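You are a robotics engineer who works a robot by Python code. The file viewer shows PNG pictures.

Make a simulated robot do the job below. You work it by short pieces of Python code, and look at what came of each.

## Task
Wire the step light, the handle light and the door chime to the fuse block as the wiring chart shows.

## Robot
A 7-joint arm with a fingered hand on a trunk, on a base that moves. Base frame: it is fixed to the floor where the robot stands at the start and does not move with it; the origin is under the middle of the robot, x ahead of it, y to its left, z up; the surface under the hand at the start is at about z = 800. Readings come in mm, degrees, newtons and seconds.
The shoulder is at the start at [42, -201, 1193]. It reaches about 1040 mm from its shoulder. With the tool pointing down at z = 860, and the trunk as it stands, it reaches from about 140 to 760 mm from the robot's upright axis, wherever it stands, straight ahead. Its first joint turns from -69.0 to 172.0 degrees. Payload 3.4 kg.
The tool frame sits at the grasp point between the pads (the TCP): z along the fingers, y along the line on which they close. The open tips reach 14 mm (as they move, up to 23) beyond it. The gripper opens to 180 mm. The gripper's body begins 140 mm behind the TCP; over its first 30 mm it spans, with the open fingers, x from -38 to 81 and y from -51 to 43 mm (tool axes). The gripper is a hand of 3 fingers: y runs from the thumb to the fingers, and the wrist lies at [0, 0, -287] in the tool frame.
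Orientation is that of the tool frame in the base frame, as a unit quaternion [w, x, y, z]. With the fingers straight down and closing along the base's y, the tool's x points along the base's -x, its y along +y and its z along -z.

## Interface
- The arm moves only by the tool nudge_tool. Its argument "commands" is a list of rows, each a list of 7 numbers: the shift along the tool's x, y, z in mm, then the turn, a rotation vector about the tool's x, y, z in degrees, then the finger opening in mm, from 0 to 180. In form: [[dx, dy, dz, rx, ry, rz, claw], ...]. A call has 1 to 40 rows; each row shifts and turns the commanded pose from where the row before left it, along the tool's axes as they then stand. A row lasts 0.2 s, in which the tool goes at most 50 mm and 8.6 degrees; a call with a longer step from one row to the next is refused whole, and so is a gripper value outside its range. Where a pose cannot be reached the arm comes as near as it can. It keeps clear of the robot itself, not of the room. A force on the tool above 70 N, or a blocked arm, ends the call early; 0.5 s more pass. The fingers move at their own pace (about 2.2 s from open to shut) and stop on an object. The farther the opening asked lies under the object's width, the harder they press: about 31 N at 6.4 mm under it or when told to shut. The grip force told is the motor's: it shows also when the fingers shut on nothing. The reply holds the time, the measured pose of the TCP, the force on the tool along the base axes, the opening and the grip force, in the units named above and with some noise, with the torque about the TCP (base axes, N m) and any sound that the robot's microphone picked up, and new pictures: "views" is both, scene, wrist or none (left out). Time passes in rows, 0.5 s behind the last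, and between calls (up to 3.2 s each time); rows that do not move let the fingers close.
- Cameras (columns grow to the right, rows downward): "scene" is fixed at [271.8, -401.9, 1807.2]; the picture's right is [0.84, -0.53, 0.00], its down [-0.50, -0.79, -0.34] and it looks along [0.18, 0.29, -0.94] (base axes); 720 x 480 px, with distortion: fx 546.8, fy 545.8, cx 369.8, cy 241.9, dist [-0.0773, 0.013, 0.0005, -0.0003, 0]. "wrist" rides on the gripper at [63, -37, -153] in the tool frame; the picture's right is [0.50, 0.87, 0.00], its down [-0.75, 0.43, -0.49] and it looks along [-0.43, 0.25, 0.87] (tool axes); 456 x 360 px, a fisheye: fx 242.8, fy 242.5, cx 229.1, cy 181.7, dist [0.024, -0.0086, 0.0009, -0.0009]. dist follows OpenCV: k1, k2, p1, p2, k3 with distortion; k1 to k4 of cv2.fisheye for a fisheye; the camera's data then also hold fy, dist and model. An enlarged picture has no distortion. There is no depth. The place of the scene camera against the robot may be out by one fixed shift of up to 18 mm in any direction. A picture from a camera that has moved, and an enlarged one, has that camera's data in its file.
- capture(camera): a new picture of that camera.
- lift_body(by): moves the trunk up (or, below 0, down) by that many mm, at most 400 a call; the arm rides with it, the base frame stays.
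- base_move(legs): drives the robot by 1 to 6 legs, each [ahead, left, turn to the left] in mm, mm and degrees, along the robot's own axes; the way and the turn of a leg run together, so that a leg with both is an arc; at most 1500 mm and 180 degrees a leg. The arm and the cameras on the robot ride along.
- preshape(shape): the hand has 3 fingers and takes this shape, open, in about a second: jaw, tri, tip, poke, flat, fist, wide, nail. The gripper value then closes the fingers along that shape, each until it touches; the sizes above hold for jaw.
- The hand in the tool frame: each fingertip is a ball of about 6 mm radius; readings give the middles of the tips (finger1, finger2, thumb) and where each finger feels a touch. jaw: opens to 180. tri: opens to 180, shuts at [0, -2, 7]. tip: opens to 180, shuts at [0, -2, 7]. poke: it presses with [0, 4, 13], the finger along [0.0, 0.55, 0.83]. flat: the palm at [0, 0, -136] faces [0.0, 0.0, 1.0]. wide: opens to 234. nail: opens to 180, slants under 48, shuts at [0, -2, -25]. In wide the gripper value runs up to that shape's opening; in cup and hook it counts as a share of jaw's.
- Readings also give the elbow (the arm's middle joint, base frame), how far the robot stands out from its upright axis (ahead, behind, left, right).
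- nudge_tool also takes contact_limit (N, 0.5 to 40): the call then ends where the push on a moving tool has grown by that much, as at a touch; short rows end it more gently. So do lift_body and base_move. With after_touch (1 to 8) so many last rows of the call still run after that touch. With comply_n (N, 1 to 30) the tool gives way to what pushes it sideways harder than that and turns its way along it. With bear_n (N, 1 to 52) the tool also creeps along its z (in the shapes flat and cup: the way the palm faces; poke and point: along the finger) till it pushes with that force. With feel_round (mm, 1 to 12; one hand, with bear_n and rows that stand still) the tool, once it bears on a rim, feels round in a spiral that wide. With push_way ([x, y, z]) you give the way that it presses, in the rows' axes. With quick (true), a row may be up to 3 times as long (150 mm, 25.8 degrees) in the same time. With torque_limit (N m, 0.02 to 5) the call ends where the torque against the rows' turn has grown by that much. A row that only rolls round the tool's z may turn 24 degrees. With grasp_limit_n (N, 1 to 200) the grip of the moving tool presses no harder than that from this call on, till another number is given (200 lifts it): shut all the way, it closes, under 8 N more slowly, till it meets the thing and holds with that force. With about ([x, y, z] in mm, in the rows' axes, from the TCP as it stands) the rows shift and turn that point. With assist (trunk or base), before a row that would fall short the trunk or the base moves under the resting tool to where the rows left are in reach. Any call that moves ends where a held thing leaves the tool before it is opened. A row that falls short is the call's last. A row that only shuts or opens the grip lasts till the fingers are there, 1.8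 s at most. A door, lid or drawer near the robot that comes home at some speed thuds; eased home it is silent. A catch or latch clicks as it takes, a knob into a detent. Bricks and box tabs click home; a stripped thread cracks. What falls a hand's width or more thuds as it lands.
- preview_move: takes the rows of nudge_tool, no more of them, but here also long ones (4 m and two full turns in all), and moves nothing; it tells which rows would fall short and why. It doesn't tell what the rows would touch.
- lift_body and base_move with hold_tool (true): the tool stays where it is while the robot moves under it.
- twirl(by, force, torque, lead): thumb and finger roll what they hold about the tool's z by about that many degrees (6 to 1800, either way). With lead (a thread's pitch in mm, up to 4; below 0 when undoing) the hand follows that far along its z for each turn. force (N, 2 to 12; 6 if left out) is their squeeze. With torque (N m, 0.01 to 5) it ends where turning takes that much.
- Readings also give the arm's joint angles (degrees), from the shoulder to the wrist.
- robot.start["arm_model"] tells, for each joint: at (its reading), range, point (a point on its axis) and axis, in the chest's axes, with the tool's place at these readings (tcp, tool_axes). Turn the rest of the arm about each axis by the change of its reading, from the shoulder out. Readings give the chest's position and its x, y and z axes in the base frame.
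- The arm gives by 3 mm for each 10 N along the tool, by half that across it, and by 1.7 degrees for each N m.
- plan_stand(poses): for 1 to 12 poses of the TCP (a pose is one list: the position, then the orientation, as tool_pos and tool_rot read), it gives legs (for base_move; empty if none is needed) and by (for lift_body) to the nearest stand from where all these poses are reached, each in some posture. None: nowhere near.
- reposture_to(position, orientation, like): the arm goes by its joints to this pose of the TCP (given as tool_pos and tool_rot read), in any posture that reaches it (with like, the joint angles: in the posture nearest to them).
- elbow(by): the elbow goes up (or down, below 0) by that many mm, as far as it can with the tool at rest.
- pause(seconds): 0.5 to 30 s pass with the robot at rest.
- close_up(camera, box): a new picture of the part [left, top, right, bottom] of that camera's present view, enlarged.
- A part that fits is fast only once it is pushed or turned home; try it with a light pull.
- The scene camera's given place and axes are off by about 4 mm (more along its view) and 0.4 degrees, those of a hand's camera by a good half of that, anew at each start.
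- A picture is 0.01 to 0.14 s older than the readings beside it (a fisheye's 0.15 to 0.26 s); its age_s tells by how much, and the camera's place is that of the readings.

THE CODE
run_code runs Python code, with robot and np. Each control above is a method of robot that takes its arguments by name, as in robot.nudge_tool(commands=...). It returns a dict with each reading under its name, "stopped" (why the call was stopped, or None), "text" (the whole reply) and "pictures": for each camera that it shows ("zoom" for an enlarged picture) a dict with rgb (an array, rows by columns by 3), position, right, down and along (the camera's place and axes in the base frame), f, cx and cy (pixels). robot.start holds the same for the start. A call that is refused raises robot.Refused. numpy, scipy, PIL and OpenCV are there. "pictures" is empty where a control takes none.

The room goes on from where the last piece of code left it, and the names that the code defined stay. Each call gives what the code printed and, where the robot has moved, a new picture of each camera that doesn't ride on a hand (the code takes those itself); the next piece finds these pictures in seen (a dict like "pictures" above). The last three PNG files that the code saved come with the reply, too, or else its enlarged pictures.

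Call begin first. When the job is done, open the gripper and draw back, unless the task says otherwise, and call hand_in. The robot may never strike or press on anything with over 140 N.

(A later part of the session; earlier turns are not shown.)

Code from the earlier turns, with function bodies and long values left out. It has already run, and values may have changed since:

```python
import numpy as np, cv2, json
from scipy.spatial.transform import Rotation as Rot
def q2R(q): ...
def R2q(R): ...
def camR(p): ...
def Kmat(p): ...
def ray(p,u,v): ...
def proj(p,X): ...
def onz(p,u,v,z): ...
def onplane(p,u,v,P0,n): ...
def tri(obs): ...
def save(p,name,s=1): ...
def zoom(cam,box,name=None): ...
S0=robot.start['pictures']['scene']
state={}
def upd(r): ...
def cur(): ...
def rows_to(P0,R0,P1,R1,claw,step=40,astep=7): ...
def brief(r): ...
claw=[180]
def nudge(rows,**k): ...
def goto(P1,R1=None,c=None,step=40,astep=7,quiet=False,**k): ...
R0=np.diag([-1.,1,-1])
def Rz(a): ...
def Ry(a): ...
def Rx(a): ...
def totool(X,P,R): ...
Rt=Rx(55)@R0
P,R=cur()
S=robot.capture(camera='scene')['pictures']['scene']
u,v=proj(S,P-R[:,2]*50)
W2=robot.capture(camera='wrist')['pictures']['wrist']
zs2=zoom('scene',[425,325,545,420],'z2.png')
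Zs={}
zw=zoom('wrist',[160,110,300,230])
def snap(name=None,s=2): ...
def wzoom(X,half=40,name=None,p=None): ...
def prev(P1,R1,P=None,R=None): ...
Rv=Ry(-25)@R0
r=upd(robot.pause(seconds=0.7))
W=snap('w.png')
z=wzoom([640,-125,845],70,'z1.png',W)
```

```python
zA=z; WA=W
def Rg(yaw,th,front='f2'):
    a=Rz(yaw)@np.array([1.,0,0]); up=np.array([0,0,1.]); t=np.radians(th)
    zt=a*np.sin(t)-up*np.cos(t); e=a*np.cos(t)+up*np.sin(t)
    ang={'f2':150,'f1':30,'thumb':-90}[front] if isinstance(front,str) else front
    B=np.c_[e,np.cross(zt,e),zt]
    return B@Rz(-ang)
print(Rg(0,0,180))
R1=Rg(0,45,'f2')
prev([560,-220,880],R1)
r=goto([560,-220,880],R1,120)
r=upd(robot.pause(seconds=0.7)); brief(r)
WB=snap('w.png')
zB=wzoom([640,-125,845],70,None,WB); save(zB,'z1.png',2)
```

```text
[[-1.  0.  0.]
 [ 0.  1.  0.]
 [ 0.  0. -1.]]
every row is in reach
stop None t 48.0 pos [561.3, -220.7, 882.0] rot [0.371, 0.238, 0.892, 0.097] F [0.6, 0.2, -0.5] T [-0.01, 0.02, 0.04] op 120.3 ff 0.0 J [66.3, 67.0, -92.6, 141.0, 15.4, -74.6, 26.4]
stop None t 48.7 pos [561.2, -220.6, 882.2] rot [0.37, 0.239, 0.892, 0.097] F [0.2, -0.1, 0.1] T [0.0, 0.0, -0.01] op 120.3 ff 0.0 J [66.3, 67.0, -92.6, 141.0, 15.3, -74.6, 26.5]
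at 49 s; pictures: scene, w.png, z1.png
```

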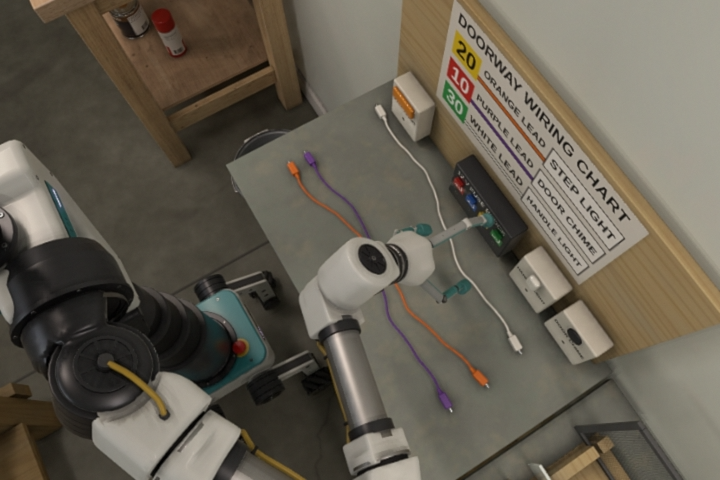

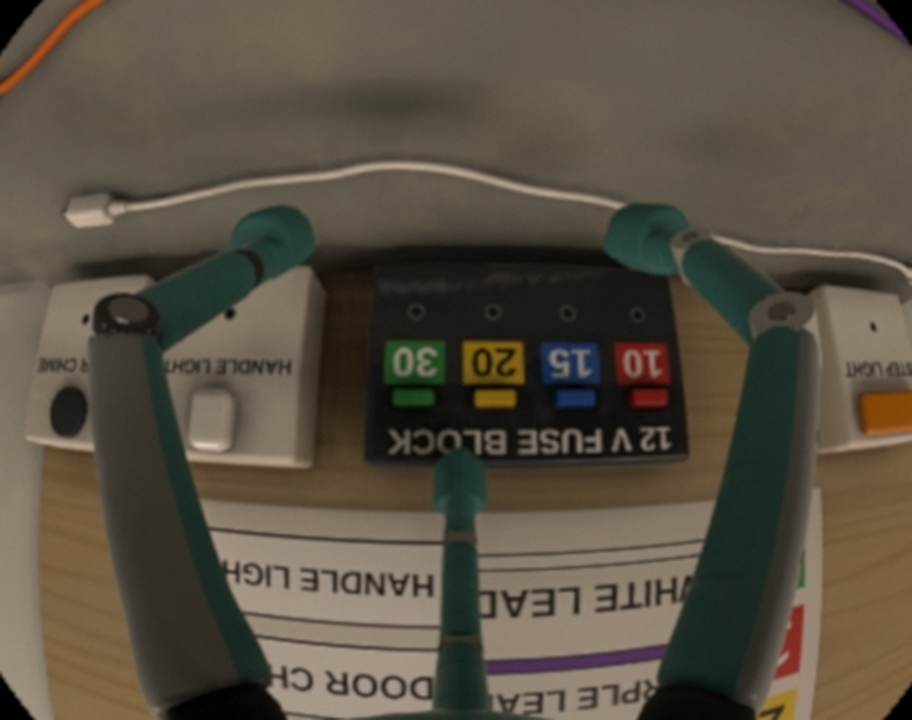

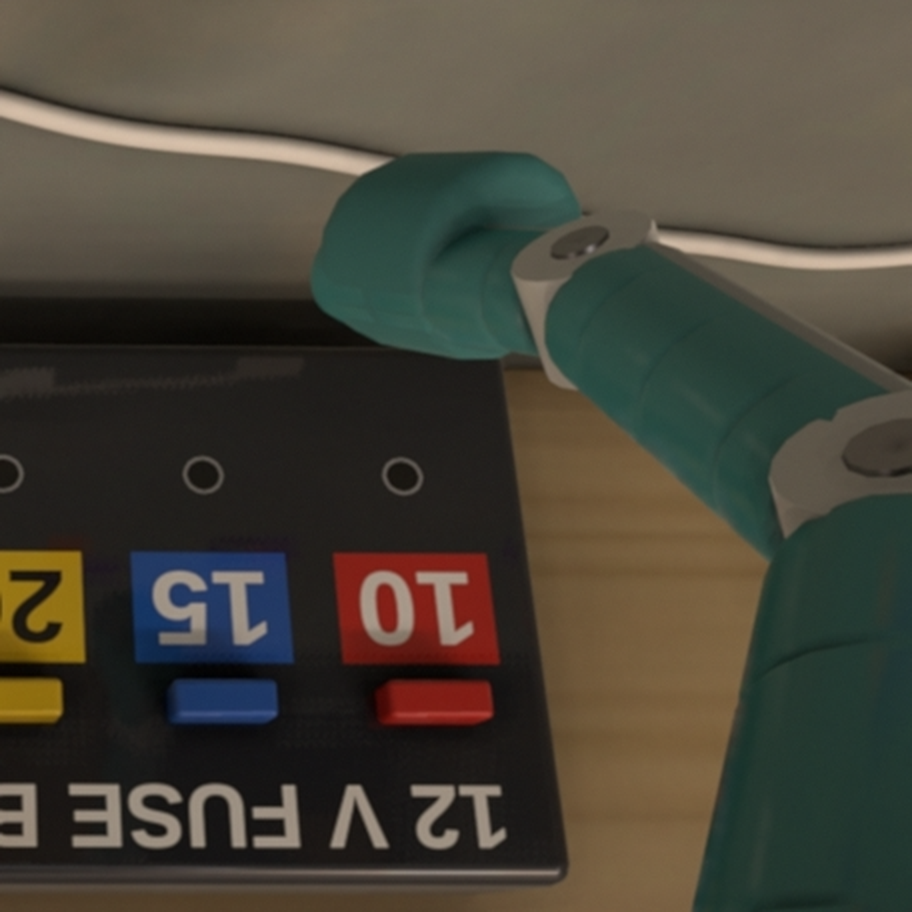

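```python
def h(u,v,s=2): return ((u+0.5)/s-0.5,(v+0.5)/s-0.5)
sock={}
sock['10'],e=tri([(zA,*h(510,468)),(zB,*h(402,476))]); print('10',sock['10'],e)
sock['15'],e=tri([(zA,*h(340,380)),(zB,*h(203,474))]); print('15',sock['15'],e)
sock['20'],e=tri([(zA,*h(158,286)),(zB,*h(4,473))]); print('20',sock['20'],e)
sock['30']=onplane(WB,*h(416,312),sock['20'],[1,0,0]);print('30',sock['30'])
sock['step'],e=tri([(WA,*h(622,444)),(WB,*h(873,327))]);print('step',sock['step'],e)
sock['handle'],e=tri([(WA,*h(112,181)),(WB,*h(229,313))]);print('handle',sock['handle'],e)
sock['chime'],e=tri([(WA,*h(13,131)),(WB,*h(86,319))]);print('chime',sock['chime'],e)
print('fuse front top corner',tri([(zA,*h(491,650)),(zB,*h(491,722))]))
print('fuse front bot corner',tri([(zA,*h(501,624)),(zB,*h(491,684))]))
print('block top corner',tri([(zA,*h(499,826)),(zB,*h(565,874))]))
print('block bottom corner',tri([(zA,*h(626,432)),(zB,*h(499,348))]))
print('label corner',tri([(zA,*h(550,559)),(zB,*h(486,555))]))
print('white R plug',tri([(WA,*h(82,50)),(WB,*h(90,209))]))
Sx=robot.capture(camera='scene')['pictures']['scene']
u,v=proj(Sx,[560,-220,900]); zoom('scene',[u-90,v-60,u+90,v+60],'z1.png')
for k in ['fuse','step','handle','chime']: pass
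save(np.vstack([np.hstack([Zs['fuse']['rgb'],Zs['step']['rgb']]),np.hstack([Zs['handle']['rgb'],Zs['chime']['rgb']])]),'z2.png')
```

```text
10 [ 637.17 -121.39  843.91] [1.39 1.39]
15 [ 636.44 -161.25  843.89] [1.43 1.43]
20 [ 635.14 -200.95  844.34] [1.46 1.46]
30 [ 635.14 -242.67  844.9 ]
step [639.44  66.52 843.77] [0.78 0.78]
handle [ 630.24 -344.68  845.16] [1.39 1.39]
chime [ 626.18 -449.28  847.05] [1. 1.]
fuse front top corner (array([ 625.34, -114.63,  895.63]), array([1.68, 1.68]))
fuse front bot corner (array([ 625.78, -114.03,  888.77]), array([1.26, 1.26]))
block top corner (array([637.23, -99.35, 921.91]), array([1.21, 1.21]))
block bottom corner (array([641.14, -97.57, 814.32]), array([0.45, 0.45]))
label corner (array([ 638.22, -106.24,  860.21]), array([1.18, 1.18]))
white R plug (array([ 566.24, -407.91,  809.92]), array([1.18, 1.18]))
at 49 s; pictures: z1.png, z2.png
```

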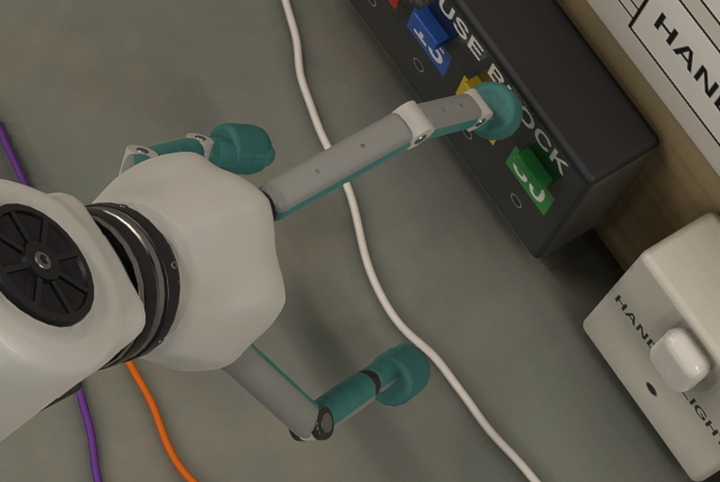

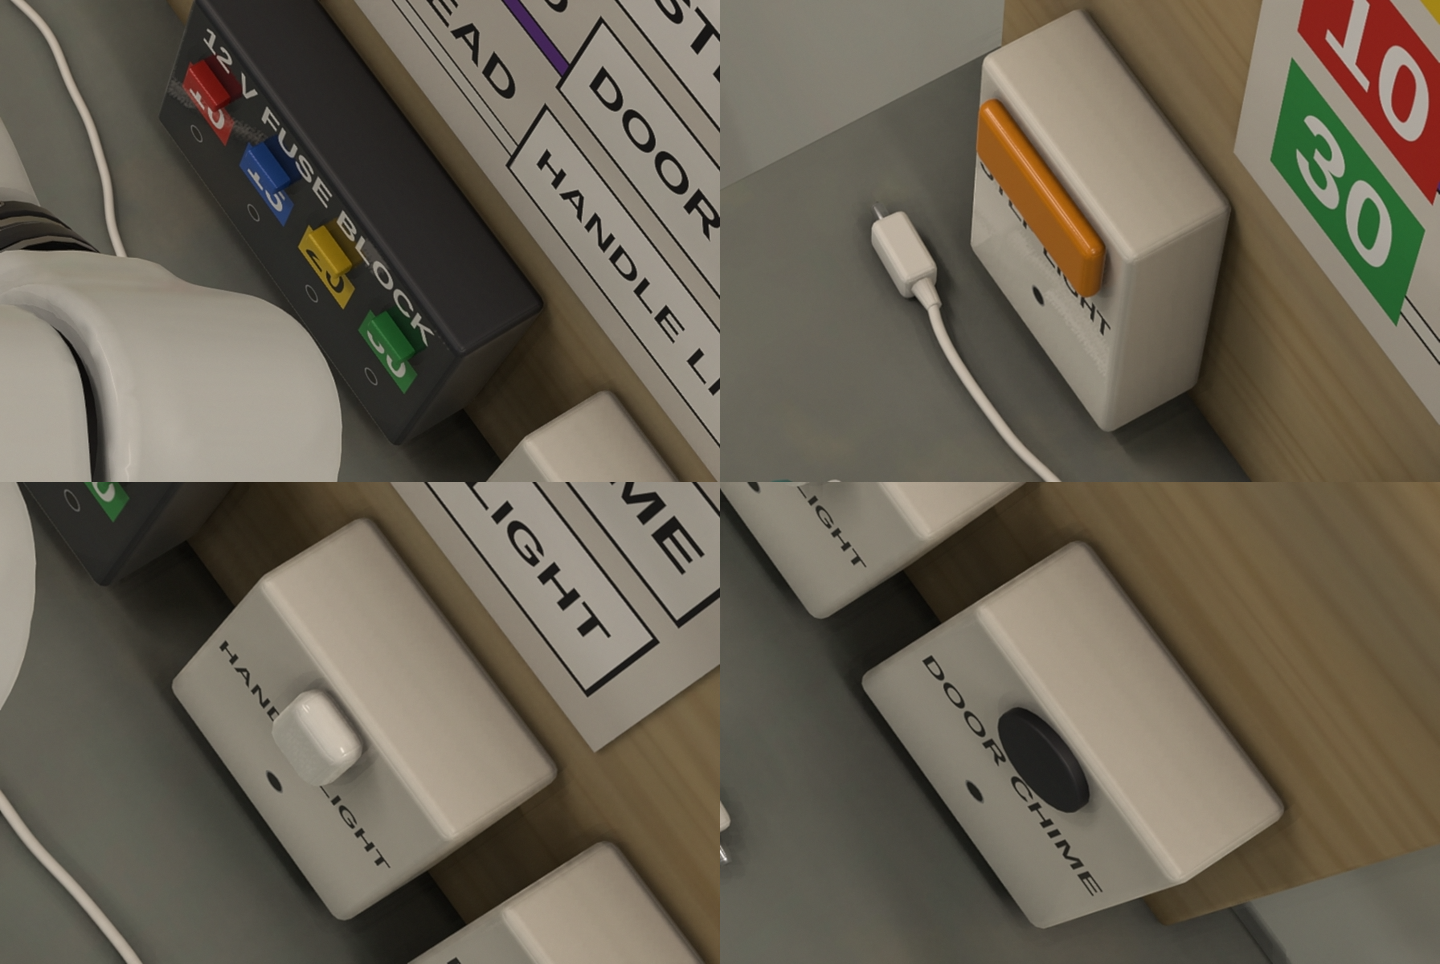

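```python
yawB=-1.5
nB=Rz(yawB)@np.array([1.,0,0]); tB=Rz(yawB)@np.array([0,1.,0]); UP=np.array([0,0,1.])
def rectify(p,C,e1,e2,hw,hh=None,res=0.1):
    hh=hh or hw
    a=np.arange(-hw,hw+res/2,res); b=np.arange(-hh,hh+res/2,res)
    A,B=np.meshgrid(a,b)
    X=np.array(C)+A[...,None]*e1-B[...,None]*e2
    uv=proj(p,X.reshape(-1,3)).reshape(*A.shape,2).astype(np.float32)
    return cv2.remap(p['rgb'],uv[...,0],uv[...,1],cv2.INTER_CUBIC)
def findsock(p,C,ring,hw=12):
    im=rectify(p,C,-tB,UP,hw); g=cv2.cvtColor(im,cv2.COLOR_RGB2GRAY).astype(np.float32)
    a=np.arange(-5,5.05,.1);A,B=np.meshgrid(a,a);rr=np.hypot(A,B)
    best=None
    for r0 in ([3.2,3.5,3.8] if ring else [2.6,2.9,3.2,3.5]):
        T=(np.exp(-((rr-r0)/.5)**2) if ring else 1/(1+np.exp(-(rr-r0)/.3))).astype(np.float32)
        m=cv2.matchTemplate(g,T,cv2.TM_CCOEFF_NORMED); _,s,_,l=cv2.minMaxLoc(m)
        if best is None or s>best[0]: best=(s,l,r0)
    s,l,r0=best
    x=(l[0]+50)*.1-hw; y=(l[1]+50)*.1-hw
    X=np.array(C)-tB*x-UP*y
    return X,s,r0,im
obsS=[]
def survey(keys=None,maxd=420):
    W=snap(); P,R=cur(); out=[]
    for k in keys or ['step','10','15','20','30','handle','chime']:
        u,v=proj(W,sock[k])
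        if not(45<u<411 and 45<v<315) or np.linalg.norm(W['position']-sock[k])>maxd: continue
        z=wzoom(sock[k],38,None,W)
        X,s,r0,im=findsock(z,sock[k],k.isdigit())
        out.append((k,round(s,2),r0,np.round(X-sock[k],1).tolist()))
        if s>0.75: obsS.append(dict(k=k,uv=proj(z,X),cam={a:b for a,b in z.items() if a!='rgb'},P=P,R=R,s=s))
    print(out)
survey()
poses=[([520,-330,900],Rg(0,40,'f2')),([520,-430,900],Rg(-15,35,'thumb')),([520,-300,910],Rg(0,25,'thumb')),([510,-150,910],Rg(0,30,'thumb')),([520,20,900],Rg(15,40,'thumb')),([520,30,900],Rg(10,45,'f2')),([520,-60,900],Rg(-10,35,100)),([520,-250,900],Rg(-10,35,80))]
for Pp,Rp in poses[:4]:
    pr=prev(Pp,Rp)
    if 'every row' not in pr['text']: continue
    r=goto(Pp,Rp,120,quiet=True); r=upd(robot.pause(seconds=0.8)); brief(r); survey()
```

```text
[('10', 0.94, 3.5, [-0.0, -1.3, 0.9]), ('15', 0.93, 3.5, [-0.0, -1.2, 1.1]), ('20', 0.94, 3.5, [-0.0, -1.4, 1.0]), ('30', 0.94, 3.5, [0.0, 0.5, 0.2]), ('handle', 0.86, 3.2, [-0.0, -0.2, 1.5])]
every row is in reach
stop None t 53.0 pos [518.4, -330.5, 898.3] rot [0.331, 0.243, 0.907, 0.093] F [0.6, 0.0, 0.4] T [-0.03, 0.03, 0.02] op 120.3 ff 0.1 J [5.9, 30.8, 1.4, 144.2, 25.1, -100.6, -35.9]
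[('10', 0.3, 3.2, [0.0, 0.2, 0.0]), ('15', 0.95, 3.5, [-0.0, -1.8, 1.0]), ('20', 0.95, 3.5, [-0.1, -2.2, 0.9]), ('30', 0.95, 3.5, [0.0, 0.0, 0.0]), ('handle', 0.99, 3.5, [-0.1, -2.3, 1.2]), ('chime', 0.99, 3.5, [-0.1, -4.6, 0.5])]
every row is in reach
stop None t 58.2 pos [520.1, -428.5, 898.7] rot [0.179, -0.58, 0.757, -0.242] F [0.9, -0.4, -0.3] T [-0.02, -0.01, 0.01] op 120.3 ff 0.0 J [-5.0, 71.2, 0.3, 138.7, 39.6, -81.0, -118.8]
[('15', 0.22, 3.8, [0.1, 4.2, -3.9]), ('20', 0.25, 3.2, [0.0, 1.8, -4.7]), ('30', 0.31, 3.2, [-0.2, -6.3, 2.1]), ('handle', 1.0, 3.5, [0.0, 0.9, -5.9]), ('chime', 1.0, 3.5, [-0.1, -5.3, -5.0])]
every row is in reach
stop None t 60.4 pos [521.1, -300.0, 912.5] rot [-0.156, 0.69, -0.69, 0.153] F [-0.3, -0.1, 0.6] T [-0.01, 0.01, -0.02] op 120.3 ff 0.0 J [31.3, 61.9, -26.8, 140.4, 53.8, -97.4, -124.8]
[('10', 0.22, 3.8, [0.1, 5.3, -6.4]), ('15', 0.29, 3.8, [0.1, 4.2, -6.0]), ('20', 0.23, 3.8, [0.0, 0.1, -6.8]), ('30', 0.25, 3.2, [-0.2, -6.3, 3.8]), ('handle', 0.88, 3.5, [-0.0, -1.4, -7.0])]
every row is in reach
stop None t 62.8 pos [513.0, -149.6, 909.7] rot [-0.182, 0.685, -0.682, 0.183] F [0.4, -0.6, 0.2] T [-0.02, 0.0, -0.01] op 120.3 ff 0.0 J [39.3, 36.9, -45.6, 144.0, 32.2, -115.6, -114.8]
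[('step', 1.0, 3.5, [0.2, 6.4, -7.0]), ('10', 0.57, 3.8, [0.1, 2.4, -7.0]), ('15', 0.9, 3.8, [0.0, 1.6, -7.0]), ('20', 0.92, 3.5, [0.0, 0.7, -6.7])]
at 63 s; pictures: scene, 117_zoom.png, 118_zoom.png, 119_zoom.png
```

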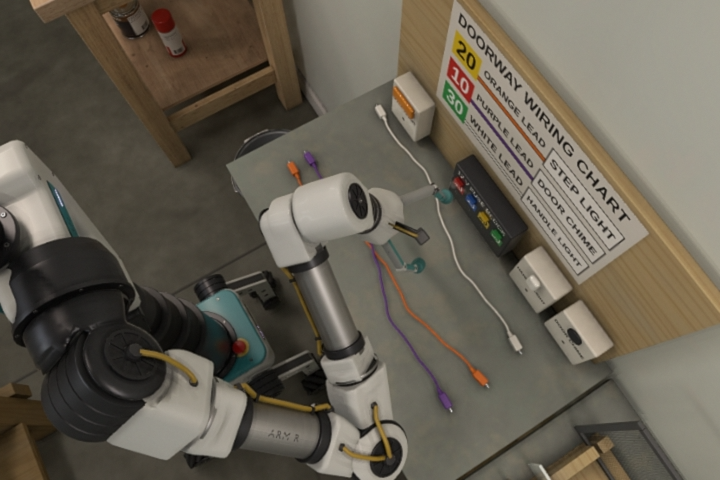

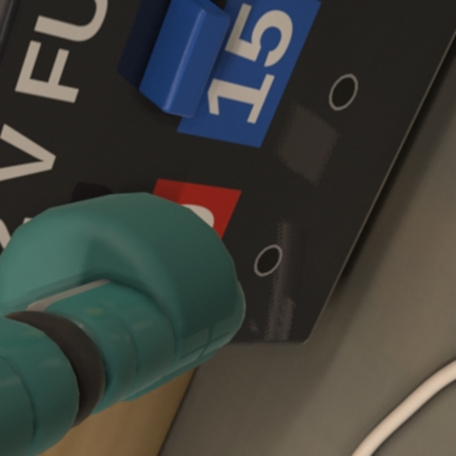

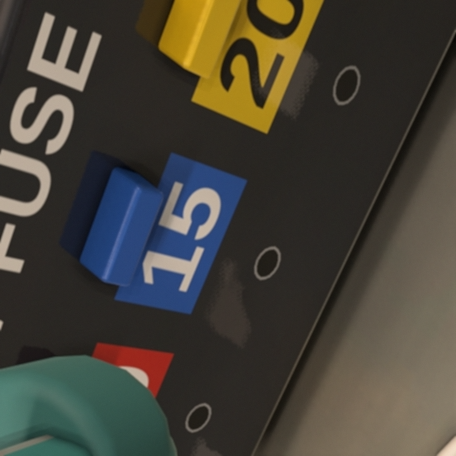

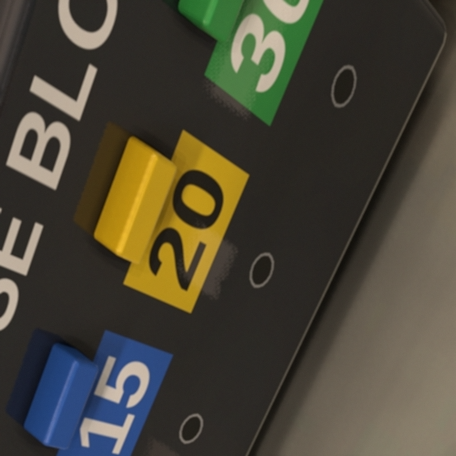

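```python
obsS=obsS[:12]
print([(o['k'],round(o['s'],2)) for o in obsS])
def findsock(p,C,ring,hw=18):
    im=rectify(p,C,-tB,UP,hw); g=cv2.cvtColor(im,cv2.COLOR_RGB2GRAY).astype(np.float32)
    a=np.arange(-5,5.05,.1);A,B=np.meshgrid(a,a);rr=np.hypot(A,B)
    r0=3.5
    T=(np.exp(-((rr-r0)/.5)**2) if ring else 1/(1+np.exp(-(rr-r0)/.3))).astype(np.float32)
    m=cv2.matchTemplate(g,T,cv2.TM_CCOEFF_NORMED); _,s,_,l=cv2.minMaxLoc(m)
    x=(l[0]+50)*.1-hw; y=(l[1]+50)*.1-hw
    X=np.array(C)-tB*x-UP*y
    return X,s,r0,im
survey()
r=upd(robot.lift_body(by=130)); print(r['text'])
```

```text
[('10', 0.94), ('15', 0.93), ('20', 0.94), ('30', 0.94), ('handle', 0.86), ('15', 0.95), ('20', 0.95), ('30', 0.95), ('handle', 0.99), ('chime', 0.99), ('handle', 1.0), ('chime', 1.0)]
[('step', 1.0, 3.5, [0.2, 6.4, -7.0]), ('10', 0.85, 3.5, [0.1, 2.4, -7.6]), ('15', 0.91, 3.5, [0.0, 1.6, -7.1]), ('20', 0.92, 3.5, [0.0, 0.7, -6.7])]
time: 65.1
tool_pos: [508.4, -149.8, 1038.5]
tool_rot: [0.181, -0.683, 0.684, -0.181]
contact_force: [-0.7, -0.2, -0.4]
wrist_torque: [0.01, -0.01, 0.0]
opening: 120.3
finger_force: 0.1
shape: jaw
fingertips: [[56.5, 32.4, 7.2], [-56.9, 33.1, 6.2], [0.2, -65.8, 7.3]]
joint angles: [49.8, 46.9, -60.3, 142.2, 40.4, -104.2, -104.2]
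elbow: [246.1, -465.0, 1149.0]
trunk travel left (down, up): [-429.0, 113.0]
robot x, y, heading: [3.2, -0.5, 0.1]
stands out: [579.0, 255.0, 237.0, 548.0]
chest position: [5.5, -5.4, 1321.8]
chest axes: [[0.9999, 0.0, -0.0102], [0.0, 1.0, 0.0041], [0.0102, -0.0041, 0.9999]]
at 65 s; pictures: scene, 123_zoom.png, 124_zoom.png, 125_zoom.png
```

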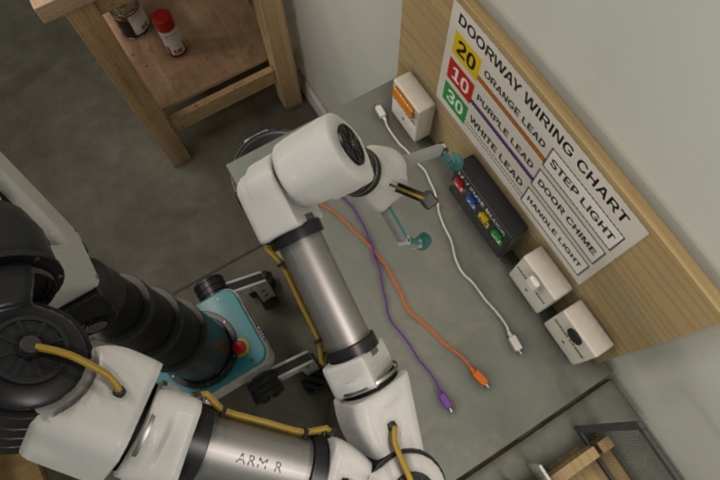

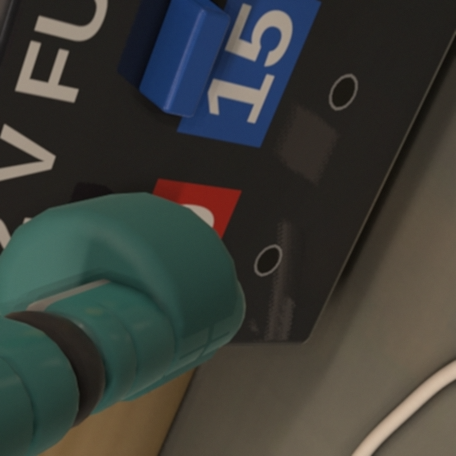

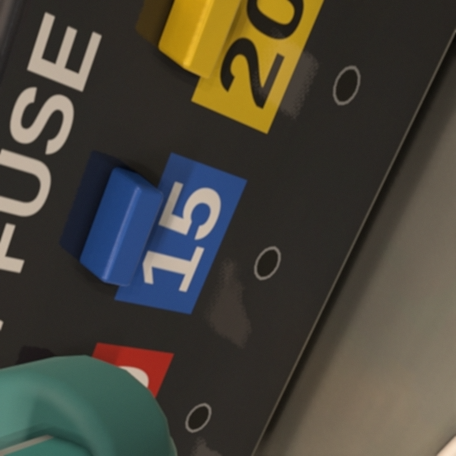

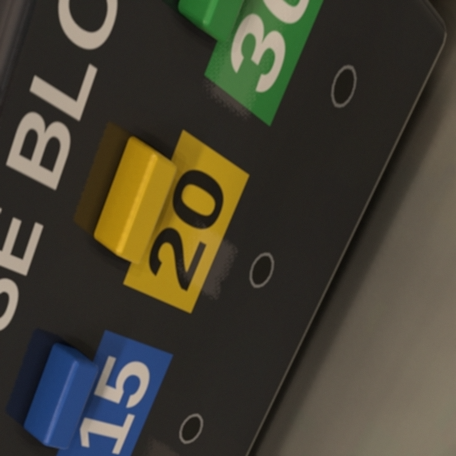

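```python
poses=[([520,20,900],Rg(15,40,'thumb')),([520,30,890],Rg(10,50,-150)),([530,40,890],Rg(5,45,'f2')),([530,-100,880],Rg(0,55,'f2')),([520,-100,900],Rg(-10,40,90)),([520,-280,900],Rg(-10,40,80)),([520,-400,890],Rg(0,50,'f2')),([520,-250,890],Rg(15,50,-160))]
for Pp,Rp in poses:
    pr=prev(Pp,Rp)
    if 'every row' not in pr['text']: continue
    r=goto(Pp,Rp,120,quiet=True); r=upd(robot.pause(seconds=0.8)); brief(r); print(r['elbow']); survey()
from scipy.optimize import least_squares
def camfix(p,c):
    # c: shift (3) and turn (3, deg) in the camera's own axes
    q=dict(p); C=camR(p); q['position']=np.array(p['position'])+C.T@c[:3]
    C2=(C.T@Rot.from_rotvec(np.radians(c[3:6])).as_matrix()).T
    q['right'],q['down'],q['along']=C2; return q
keys=['step','10','15','20','30','handle','chime']
def resid(x):
    c=x[:6]; out=[]
    for o in obsS:
        X=x[6+3*keys.index(o['k']):][:3]
        oo,d=ray(camfix(o['cam'],c),*o['uv']); v=X-oo
        out+=list(v-d*(v@d))
    return np.r_[out,c[:3]/3*0.3,c[3:]/0.3*0.3]
x0=np.r_[np.zeros(6),np.concatenate([sock[k] for k in keys])]
f=least_squares(resid,x0,loss='soft_l1',f_scale=0.5)
print(f.x[:6]); print(f.x[6:].reshape(-1,3))
rr=resid(f.x)[:-6].reshape(-1,3); print(np.round(np.linalg.norm(rr,axis=1),2))
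save(snap(),'w.png')
```

```text
every row is in reach
stop None t 68.0 pos [521.8, 19.5, 896.1] rot [-0.273, 0.746, -0.57, 0.209] F [0.3, 0.0, -0.7] T [0.03, 0.0, 0.02] op 120.3 ff 0.1 J [41.0, 31.2, -83.1, 123.8, 5.7, -83.4, -107.6]
[250.5, -373.6, 1061.3]
[('step', 1.0, 3.5, [0.1, 4.3, -4.4])]
every row is in reach
stop None t 71.4 pos [519.1, 30.1, 893.7] rot [0.415, -0.312, 0.851, -0.076] F [-0.2, -0.6, -0.4] T [0.01, 0.02, 0.0] op 120.3 ff 0.0 J [18.7, 21.8, -68.3, 118.7, -18.9, -80.5, -57.8]
[151.9, -313.1, 978.5]
[('step', 1.0, 3.5, [0.1, 3.3, -0.3])]
every row is in reach
stop None t 74.8 pos [529.7, 39.5, 889.8] rot [0.365, 0.202, 0.902, 0.114] F [-0.2, -0.6, 1.4] T [0.01, 0.02, 0.02] op 120.3 ff 0.0 J [6.3, 2.4, -49.7, 113.1, -25.1, -82.2, -17.6]
[80.1, -192.4, 940.8]
[('step', 0.99, 3.5, [0.1, 2.3, 1.3]), ('10', 0.26, 3.5, [0.0, 1.5, 11.5]), ('15', 0.37, 3.5, [-0.3, -9.7, 0.5])]
every row is in reach
stop None t 77.0 pos [530.2, -100.7, 879.9] rot [0.446, 0.227, 0.857, 0.122] F [0.1, 0.0, 0.5] T [0.01, 0.04, 0.01] op 120.3 ff 0.0 J [-4.9, 18.4, -40.4, 120.1, -29.2, -64.6, -10.6]
[11.9, -304.5, 949.4]
[('step', 0.38, 3.5, [-0.0, -0.1, 1.5]), ('10', 0.94, 3.5, [-0.0, -0.8, 1.4]), ('15', 0.94, 3.5, [-0.0, -0.7, 1.7]), ('20', 0.95, 3.5, [-0.0, -0.7, 1.4]), ('30', 0.39, 3.5, [0.0, 1.1, 1.0]), ('handle', 0.47, 3.5, [0.2, 7.9, -8.0])]
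every row is in reach
stop None t 80.3 pos [521.2, -99.9, 899.3] rot [0.262, 0.721, 0.604, 0.22] F [-0.1, -1.0, 1.2] T [0.01, 0.02, -0.03] op 120.3 ff 0.1 J [-2.7, -9.2, -27.5, 120.3, -31.1, -86.0, 26.6]
[29.5, -122.9, 946.5]
[('10', 0.95, 3.5, [-0.1, -3.6, 1.1]), ('15', 0.95, 3.5, [-0.1, -3.4, 1.1]), ('20', 0.92, 3.5, [-0.1, -3.0, 1.3]), ('30', 0.96, 3.5, [-0.0, -1.6, 0.4])]
every row is in reach
stop None t 82.7 pos [519.2, -277.1, 901.3] rot [0.241, 0.77, 0.538, 0.244] F [1.0, -0.4, -0.2] T [0.0, 0.03, -0.02] op 120.3 ff 0.0 J [-3.4, 0.4, -4.4, 128.9, -9.2, -85.8, 22.0]
[27.1, -199.4, 933.8]
[('20', 0.93, 3.5, [-0.2, -5.8, -0.8]), ('30', 0.9, 3.5, [-0.1, -4.2, -1.8]), ('handle', 0.99, 3.5, [-0.1, -5.0, 0.7]), ('chime', 0.46, 3.5, [-0.1, -3.5, 6.9])]
every row is in reach
stop None t 86.3 pos [518.3, -401.9, 889.7] rot [0.408, 0.236, 0.875, 0.106] F [1.0, 0.0, 0.0] T [-0.02, -0.06, 0.01] op 120.3 ff 0.1 J [-22.8, 43.6, -1.0, 125.5, 13.5, -49.1, -26.6]
[-59.0, -467.5, 1055.0]
[('15', 0.35, 3.5, [-0.1, -5.7, 3.6]), ('20', 0.31, 3.5, [-0.0, -0.1, 5.5]), ('30', 0.93, 3.5, [0.0, 1.3, -0.3]), ('handle', 1.0, 3.5, [-0.1, -2.7, 0.7]), ('chime', 0.99, 3.5, [-0.2, -6.7, -0.2])]
every row is in reach
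stop None t 89.5 pos [521.3, -249.5, 889.0] rot [0.422, -0.272, 0.865, -0.017] F [0.5, 0.0, -0.1] T [-0.01, 0.02, 0.01] op 120.3 ff 0.1 J [-8.3, 58.1, -31.5, 128.4, 2.8, -44.6, -58.8]
[16.7, -521.4, 1104.1]
[('10', 0.91, 3.5, [0.1, 3.2, -2.2]), ('15', 0.91, 3.5, [0.1, 2.7, -2.1]), ('20', 0.92, 3.5, [0.0, 1.7, -2.1]), ('30', 0.92, 3.5, [0.1, 3.4, -2.9]), ('handle', 0.99, 3.5, [-0.0, -0.1, -1.4])]
[ 0.67 -3.97 -0.8  -0.03 -0.43  0.17]
[[ 642.62   67.82  840.62]
 [ 637.43 -123.44  841.  ]
 [ 636.72 -163.47  840.95]
 [ 635.65 -203.6   841.01]
 [ 634.68 -243.54  841.02]
 [ 631.61 -348.4   841.41]
 [ 629.21 -458.29  841.48]]
[0.11 0.22 0.23 0.06 0.09 0.36 0.27 0.31 0.26 0.17 0.42 0.17 0.5  0.24 0.12 0.09 0.74 1.04 0.71 0.26 0.4  0.34 0.31 0.27 0.33 0.3  0.3  0.34 0.06 0.59 0.16
 0.21 0.18 0.34 0.31 0.34 0.53]
at 90 s; pictures: scene, w.png
```

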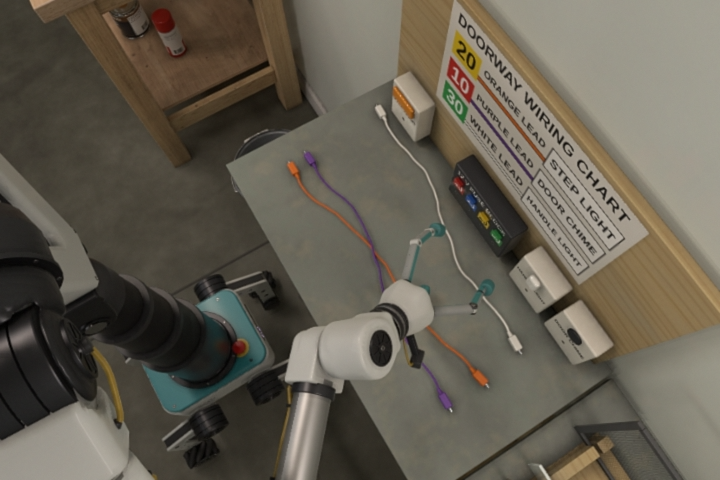

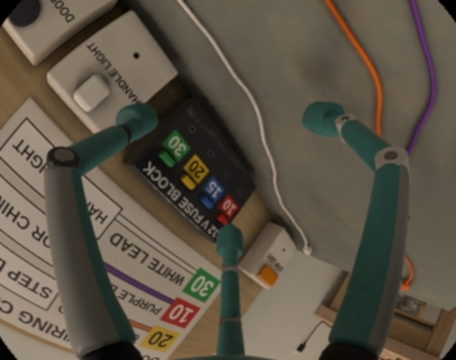

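```python
CW=f.x[:6].copy()
for i,k in enumerate(keys): sock[k]=f.x[6+3*i:9+3*i].copy()
yawB=-1.46
nB=Rz(yawB)@np.array([1.,0,0]); tB=Rz(yawB)@np.array([0,1.,0])
def snap(name=None,s=2):
    p=camfix(robot.capture(camera='wrist')['pictures']['wrist'],CW); p['P'],p['R']=cur()
    if name: save(p,name,s)
    return p
def wzoom(X,half=38,name=None,p=None,s=2):
    p=p or snap()
    u,v=proj(p,X); u=np.clip(u,half,456-half); v=np.clip(v,half,360-half)
    z=camfix(zoom('wrist',[u-half,v-half,u+half,v+half]),CW)
    z['P'],z['R']=cur()
    if name: save(z,name,s)
    return z
so=[('10',Zs['fuse'],196,133),('15',Zs['fuse'],253,212),('20',Zs['fuse'],311,293),('30',Zs['fuse'],371,376),('step',Zs['step'],1037.5-720,295),('handle',Zs['handle'],273.5,781-482),('chime',Zs['chime'],974.5-720,791-482)]
def rs(c):
    out=[]
    for k,p,u,v in so:
        o,d=ray(camfix(p,c),u,v); w=sock[k]-o; out+=list(w-d*(w@d))
    return np.r_[out,c[:3]/12*.3,c[3:]/.4*.3]
# zoom axes equal those of the scene camera?
print(camR(Zs['fuse'])-camR(S0))
g=least_squares(rs,np.zeros(6)); CS=g.x; print(CS,np.linalg.norm(rs(CS)[:-6].reshape(-1,3),axis=1))
def szoom(X,hw=60,name=None,s=1):
    u,v=proj(camfix(S0,CS),X); hh=hw*2/3
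    u=np.clip(u,hw,720-hw); v=np.clip(v,hh,480-hh)
    z=camfix(zoom('scene',[u-hw,v-hh,u+hw,v+hh]),CS); z['P'],z['R']=cur()
    if name: save(z,name,s)
    return z
def grid(im,hw,hh,res,step=5):
    im=im.copy(); H,Wd=im.shape[:2]
    for a in np.arange(-(hw//step)*step,hw+.1,step):
        x=int(round((a+hw)/res)); cv2.line(im,(x,0),(x,10 if a%10 else 18),(0,255,255),1); cv2.line(im,(x,H-1),(x,H-10),(0,255,255),1)
        if a%10==0: cv2.putText(im,str(int(a)),(x-8,30),0,.4,(0,255,255),1)
    for b in np.arange(-(hh//step)*step,hh+.1,step):
        y=int(round((hh-b)/res)); cv2.line(im,(0,y),(10 if b%10 else 18,y),(0,255,255),1); cv2.line(im,(Wd-1,y),(Wd-10,y),(0,255,255),1)
        if b%10==0: cv2.putText(im,str(int(b)),(20,y+4),0,.4,(0,255,255),1)
    return im
SC=camfix(S0,CS)
plug={}
for nm,a in [('oL',(293,168)),('pL',(309,158)),('wL',(380,111)),('pR',(444,400)),('oR',(480,378)),('wR',(516,343))]:
    plug[nm]=onz(SC,*a,807); print(nm,plug[nm])
EX=np.array([1.,0,0]);EY=np.array([0,1.,0])
ims=[]
for nm in plug:
    z=szoom(plug[nm],60); ims.append(grid(rectify(z,[*plug[nm][:2],812],-EY,EX,35,25,.125),35,25,.125))
save(np.vstack([np.hstack(ims[0:2]),np.hstack(ims[2:4]),np.hstack(ims[4:6])]),'z1.png')
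```

```text
[[0. 0. 0.]
 [0. 0. 0.]
 [0. 0. 0.]]
[-0.93 17.39 12.4  -0.04 -0.24  0.12] [0.22 0.12 0.17 0.15 0.17 0.16 0.12]
oL [404.72 107.59 807.  ]
pL [443.4 109.9 807. ]
wL [625.44 126.52 807.  ]
pR [ 402.63 -426.51  807.  ]
oR [ 477.69 -429.87  807.  ]
wR [ 569.   -414.92  807.  ]
at 90 s; pictures: z1.png
```

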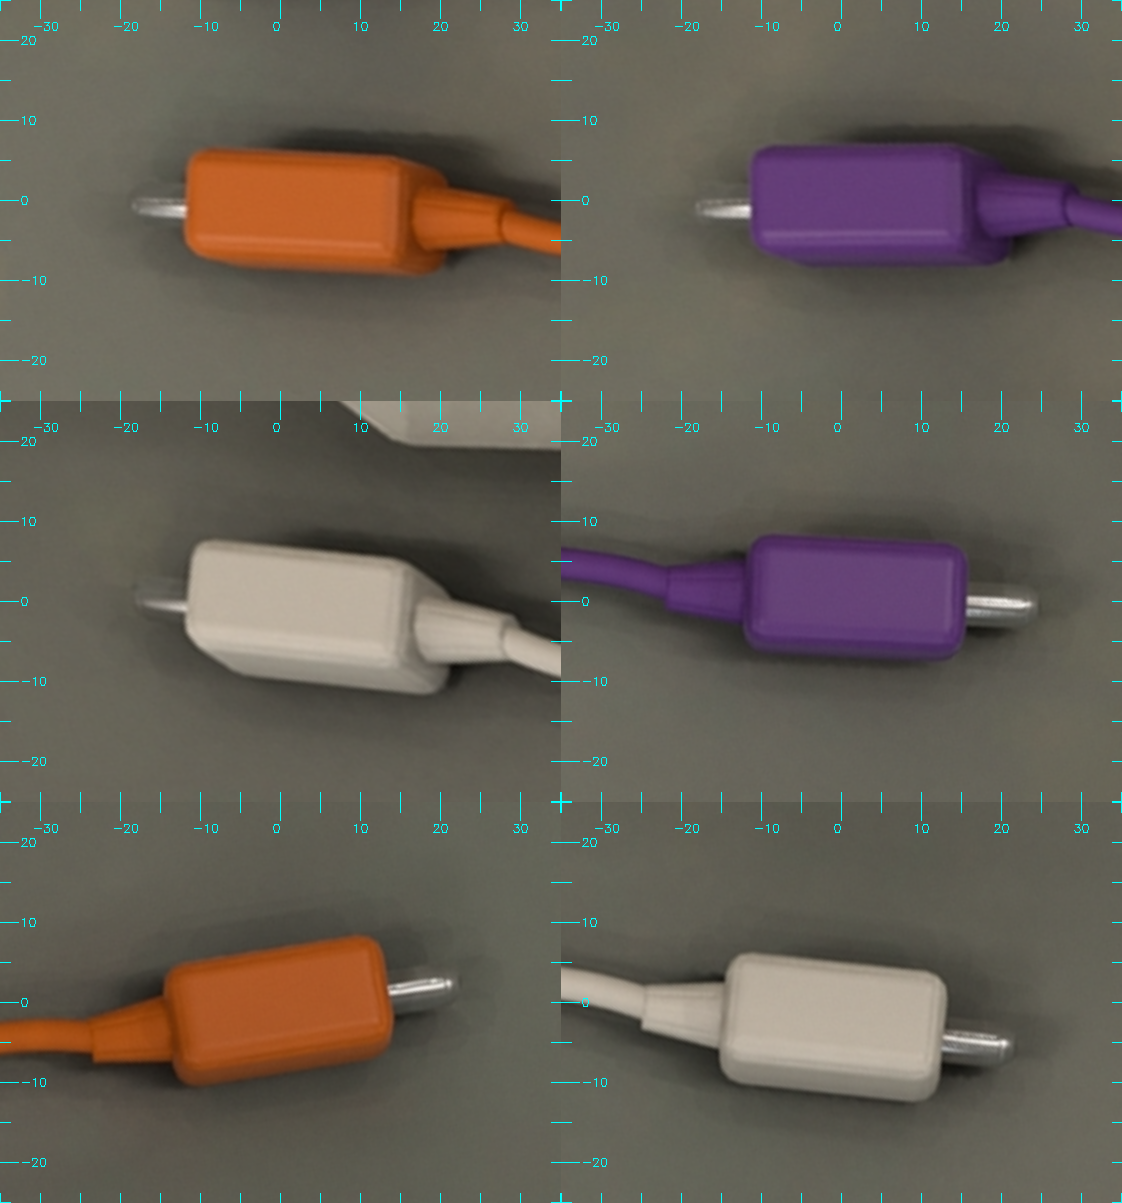

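```python
def tips():
    P,R=cur(); return P+np.array(state['fingertips'])@R.T
def shift(d,n=1,c=None,**k):
    P,R=cur(); c=claw[0] if c is None else c
    dd=R.T@np.array(d,float)/n
    return nudge([[*dd,0,0,0,c]]*n,**k)
def settle(t=0.5):
    return upd(robot.pause(seconds=t))
r=goto([520,-130,900],Rg(0,30,'f2'),30)
r=upd(robot.elbow(by=100)); print(r['elbow'])
Rv=Rg(0,0,'f2'); prev([520,-130,840],Rv)
r=goto([520,-130,840],Rv,30); print(r['elbow'])
r=shift([0,0,-18],3)
r=shift([0,0,-16],16,contact_limit=2); print(r['text']); print(tips())
r=settle(); brief(r); print(r.get('mean force'),tips())
r=shift([0,0,30],2)
```

```text
stop None t 92.1 pos [519.8, -129.1, 900.4] rot [0.25, 0.249, 0.934, 0.066] F [0.1, 0.0, 0.3] T [0.0, -0.01, -0.02] op 29.1 ff 0.0 J [10.8, 16.6, -34.9, 126.3, 1.4, -100.9, -21.9]
[186.6, -419.2, 1049.0]
every row is in reach
stop None t 95.1 pos [518.8, -131.3, 840.1] rot [-0.001, 0.257, 0.966, 0.004] F [0.2, 0.0, 1.7] T [0.01, 0.04, 0.0] op 29.1 ff 0.1 J [38.3, 30.2, -53.6, 107.3, 48.8, -104.0, -3.1]
[251.7, -374.3, 1061.7]
time: 98.7
tool_pos: [516.9, -132.5, 815.5]
tool_rot: [-0.001, 0.257, 0.966, 0.003]
contact_force: [1.0, 0.2, -0.2]
wrist_torque: [0.03, -0.02, 0.0]
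opening: 29.2
finger_force: 0.1
shape: jaw
fingertips: [[17.5, 10.4, 7.5], [-17.9, 11.8, 6.7], [0.5, -21.3, 7.8]]
touch: [-, -, [-1.8, -22.2, 14.8]]
joint angles: [37.0, 30.0, -54.7, 104.9, 47.1, -101.1, -4.3]
elbow: [245.5, -369.6, 1057.9]
joints allow a turn about the tool's z of: [200.0, -180.0]
trunk travel left (down, up): [-430.0, 113.0]
robot x, y, heading: [3.2, -0.5, 0.1]
stands out: [589.0, 256.0, 237.0, 456.0]
chest position: [6.5, -3.2, 1324.3]
chest axes: [[0.9999, 0.0, -0.0103], [0.0, 1.0, 0.0035], [0.0103, -0.0035, 0.9999]]
stopped in row 10: the force on the tool changed by as much as was asked; the commanded pose now lies on the row's line, as far along as the tool got
[[ 506.88 -114.73  808.12]
 [ 538.29 -131.11  808.8 ]
 [ 505.88 -150.69  807.59]]
stop None t 99.2 pos [517.0, -132.5, 815.3] rot [-0.001, 0.257, 0.966, 0.004] F [-0.4, 0.0, -0.2] T [0.01, 0.02, -0.01] op 30.1 ff 0.3 J [37.0, 30.0, -54.7, 104.9, 47.1, -101.0, -4.3]
[-0.09, -0.18, 0.01] [[ 506.98 -114.72  807.95]
 [ 538.4  -131.1   808.61]
 [ 505.8  -151.6   807.74]]
at 100 s; pictures: scene
```

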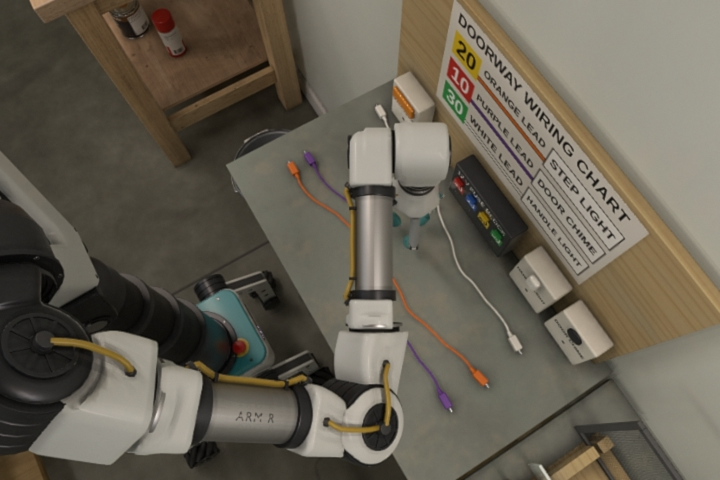

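```python
def fine(P1,R1,c=None,n=3,tol=0.4,atol=0.3,**k):
    for i in range(n):
        r=goto(P1,R1,c,quiet=True,**k)
        if r['stopped']: break
        P,R=cur(); e=np.linalg.norm(P-P1); ea=np.degrees(Rot.from_matrix(R.T@R1).magnitude())
        if e<tol and ea<atol: break
    print('fine',i,np.round(cur()[0]-P1,2),round(np.degrees(Rot.from_matrix(cur()[1].T@R1).magnitude()),2),r['stopped'],'elbow',r['elbow'],'F',r['contact_force'])
    return r
Rv=Rg(0,50,'f2'); prev([530,-130,860],Rv)
r=fine(np.array([530,-130,860.]),Rv,30)
r=fine(np.array([530,-130,832.]),Rv,30)
r=shift([0,0,-16],16,contact_limit=2); print(r['text']); print(tips())
r=settle(); brief(r); print(r.get('mean force'),tips())
P,R=cur()
if 'touch' in r: print(r['touch'])
z=szoom(P,60,'z1.png')
z=wzoom(P,70,'z2.png')
r=shift([0,0,30],2); brief(r)
```

```text
every row is in reach
fine 2 [-0.4  0.9 -0.9] 0.1 None elbow [125.1, -434.8, 1034.4] F [0.1, 0.7, 0.1]
fine 2 [-0.2 -0.7 -0.1] 0.2 None elbow [118.1, -431.3, 1029.4] F [-0.3, 0.6, 0.5]
time: 109.1
tool_pos: [529.9, -130.4, 819.8]
tool_rot: [0.408, 0.235, 0.876, 0.111]
contact_force: [0.3, -1.2, 0.0]
wrist_torque: [-0.01, 0.01, 0.0]
opening: 29.6
finger_force: 0.1
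shape: jaw
fingertips: [[17.5, 10.4, 7.5], [-17.9, 11.8, 6.7], [0.1, -21.4, 7.0]]
touch: [-, -, [3.2, -23.5, 13.6]]
joint angles: [15.4, 40.9, -67.3, 115.7, -20.4, -67.8, 20.0]
elbow: [115.2, -429.6, 1026.3]
joints allow a turn about the tool's z of: [170.0, -240.0]
trunk travel left (down, up): [-430.0, 113.0]
robot x, y, heading: [3.2, -0.5, 0.1]
stands out: [556.0, 256.0, 237.0, 513.0]
chest position: [5.6, -5.3, 1324.1]
chest axes: [[1.0, 0.0001, -0.0092], [0.0, 1.0, 0.0039], [0.0092, -0.0039, 0.9999]]
stopped in row 14: the force on the tool changed by as much as was asked; the commanded pose now lies on the row's line, as far along as the tool got
[[ 529.23 -112.6   807.41]
 [ 548.79 -129.15  831.89]
 [ 528.34 -148.84  806.98]]
stop None t 109.6 pos [530.3, -130.0, 819.8] rot [0.408, 0.235, 0.876, 0.111] F [-0.9, 0.0, 0.4] T [0.02, 0.0, 0.0] op 30.3 ff 0.0 J [15.4, 40.8, -67.3, 115.6, -20.4, -67.9, 20.0]
[-0.23, -0.13, 1.33] [[ 529.63 -112.2   807.41]
 [ 549.19 -128.75  831.89]
 [ 528.74 -148.44  806.98]]
[None, None, [3.7, -23.3, 14.2]]
stop None t 110.4 pos [530.2, -131.1, 850.2] rot [0.408, 0.235, 0.876, 0.111] F [0.0, 0.6, -0.1] T [0.02, 0.0, -0.02] op 30.5 ff 0.1 J [16.4, 41.7, -66.4, 120.2, -17.9, -71.3, 17.6]
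at 110 s; pictures: scene, z1.png, z2.png
```

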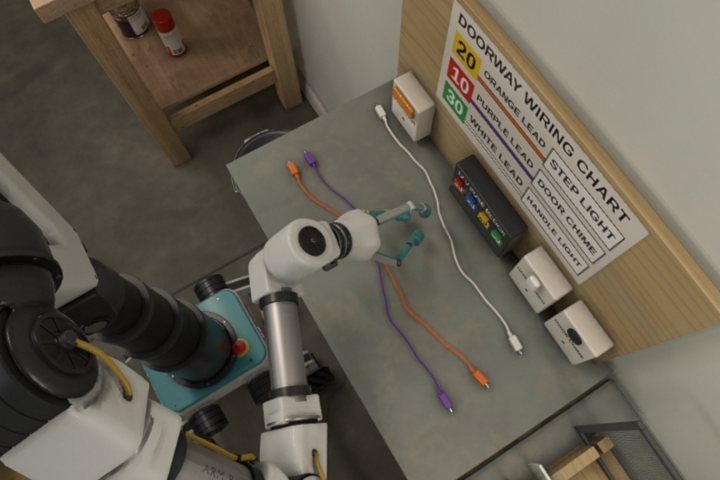

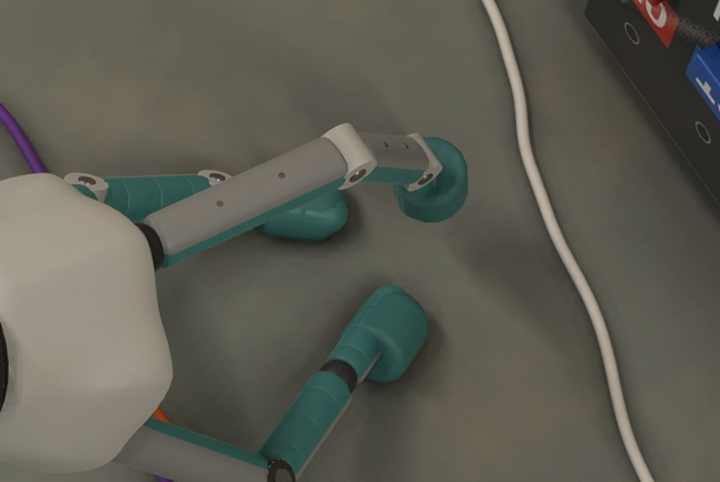

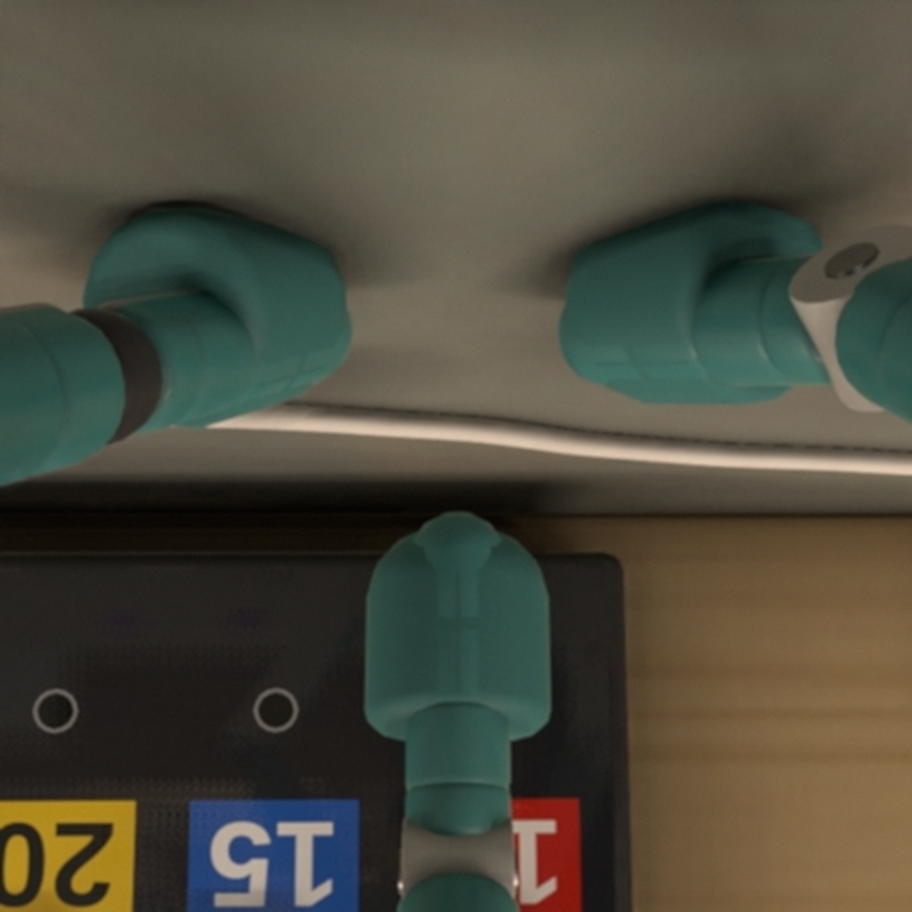

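```python
r=goto([500,-130,920],Rg(0,40,'f2'),30)
r=upd(robot.preshape(shape='poke')); print(r['text'])
def topview(name='top.png',z=803):
    p=camfix(robot.capture(camera='scene')['pictures']['scene'],CS)
    im=rectify(p,[500,-170,z],-EY,EX,420,230,0.7); im=im.copy()
    for y in range(-550,251,50):
        x=int((-(y+170)+420)/.7); cv2.line(im,(x,0),(x,10),(0,255,255),1); cv2.putText(im,str(y),(x-14,24),0,.4,(0,255,255),1)
        for xx in range(300,701,50): cv2.circle(im,(x,int((230-(xx-500))/.7)),1,(0,255,255),-1)
    for xx in range(300,701,50):
        yy=int((230-(xx-500))/.7); cv2.putText(im,str(xx),(2,yy+4),0,.4,(0,255,255),1)
    save(im,name)
Rk=Rg(0,33,'thumb'); prev([500,-130,920],Rk)
r=goto([500,-130,920],Rk); print(tips())
topview()
save(snap(),'w.png',1.5)
```

```text
stop None t 111.4 pos [498.2, -128.2, 919.7] rot [0.333, 0.242, 0.907, 0.086] F [-0.3, 0.1, 0.0] T [-0.04, 0.0, -0.01] op 29.9 ff 0.0 J [22.8, 41.6, -63.3, 135.1, 0.4, -90.9, 10.1]
time: 113.0
tool_pos: [498.8, -128.8, 920.7]
tool_rot: [0.333, 0.244, 0.907, 0.085]
contact_force: [0.2, -0.4, -0.4]
wrist_torque: [0.0, 0.0, 0.0]
opening: 0.2
finger_force: 0.0
shape: poke
fingertips: [[12.7, 7.1, -45.0], [-11.2, 6.5, -39.3], [-0.2, 5.7, 6.0]]
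joint angles: [22.9, 41.5, -63.2, 135.0, 0.5, -91.0, 10.1]
elbow: [152.6, -435.8, 1046.1]
trunk travel left (down, up): [-430.0, 113.0]
robot x, y, heading: [3.2, -0.5, 0.1]
stands out: [521.0, 256.0, 237.0, 519.0]
chest position: [6.0, -5.2, 1324.0]
chest axes: [[1.0, 0.0, -0.0094], [0.0, 1.0, 0.0039], [0.0094, -0.0039, 0.9999]]
every row is in reach
stop None t 117.2 pos [500.9, -131.1, 919.7] rot [0.202, -0.677, 0.68, -0.199] F [-0.6, -0.3, -0.4] T [-0.03, 0.0, -0.02] op 0.2 ff 0.0 J [55.1, 50.3, -91.6, 135.8, 20.6, -85.5, -90.6]
[[ 469.22 -144.69  953.23]
 [ 469.14 -118.39  954.34]
 [ 504.23 -130.98  913.28]]
at 117 s; pictures: scene, top.png, w.png
```

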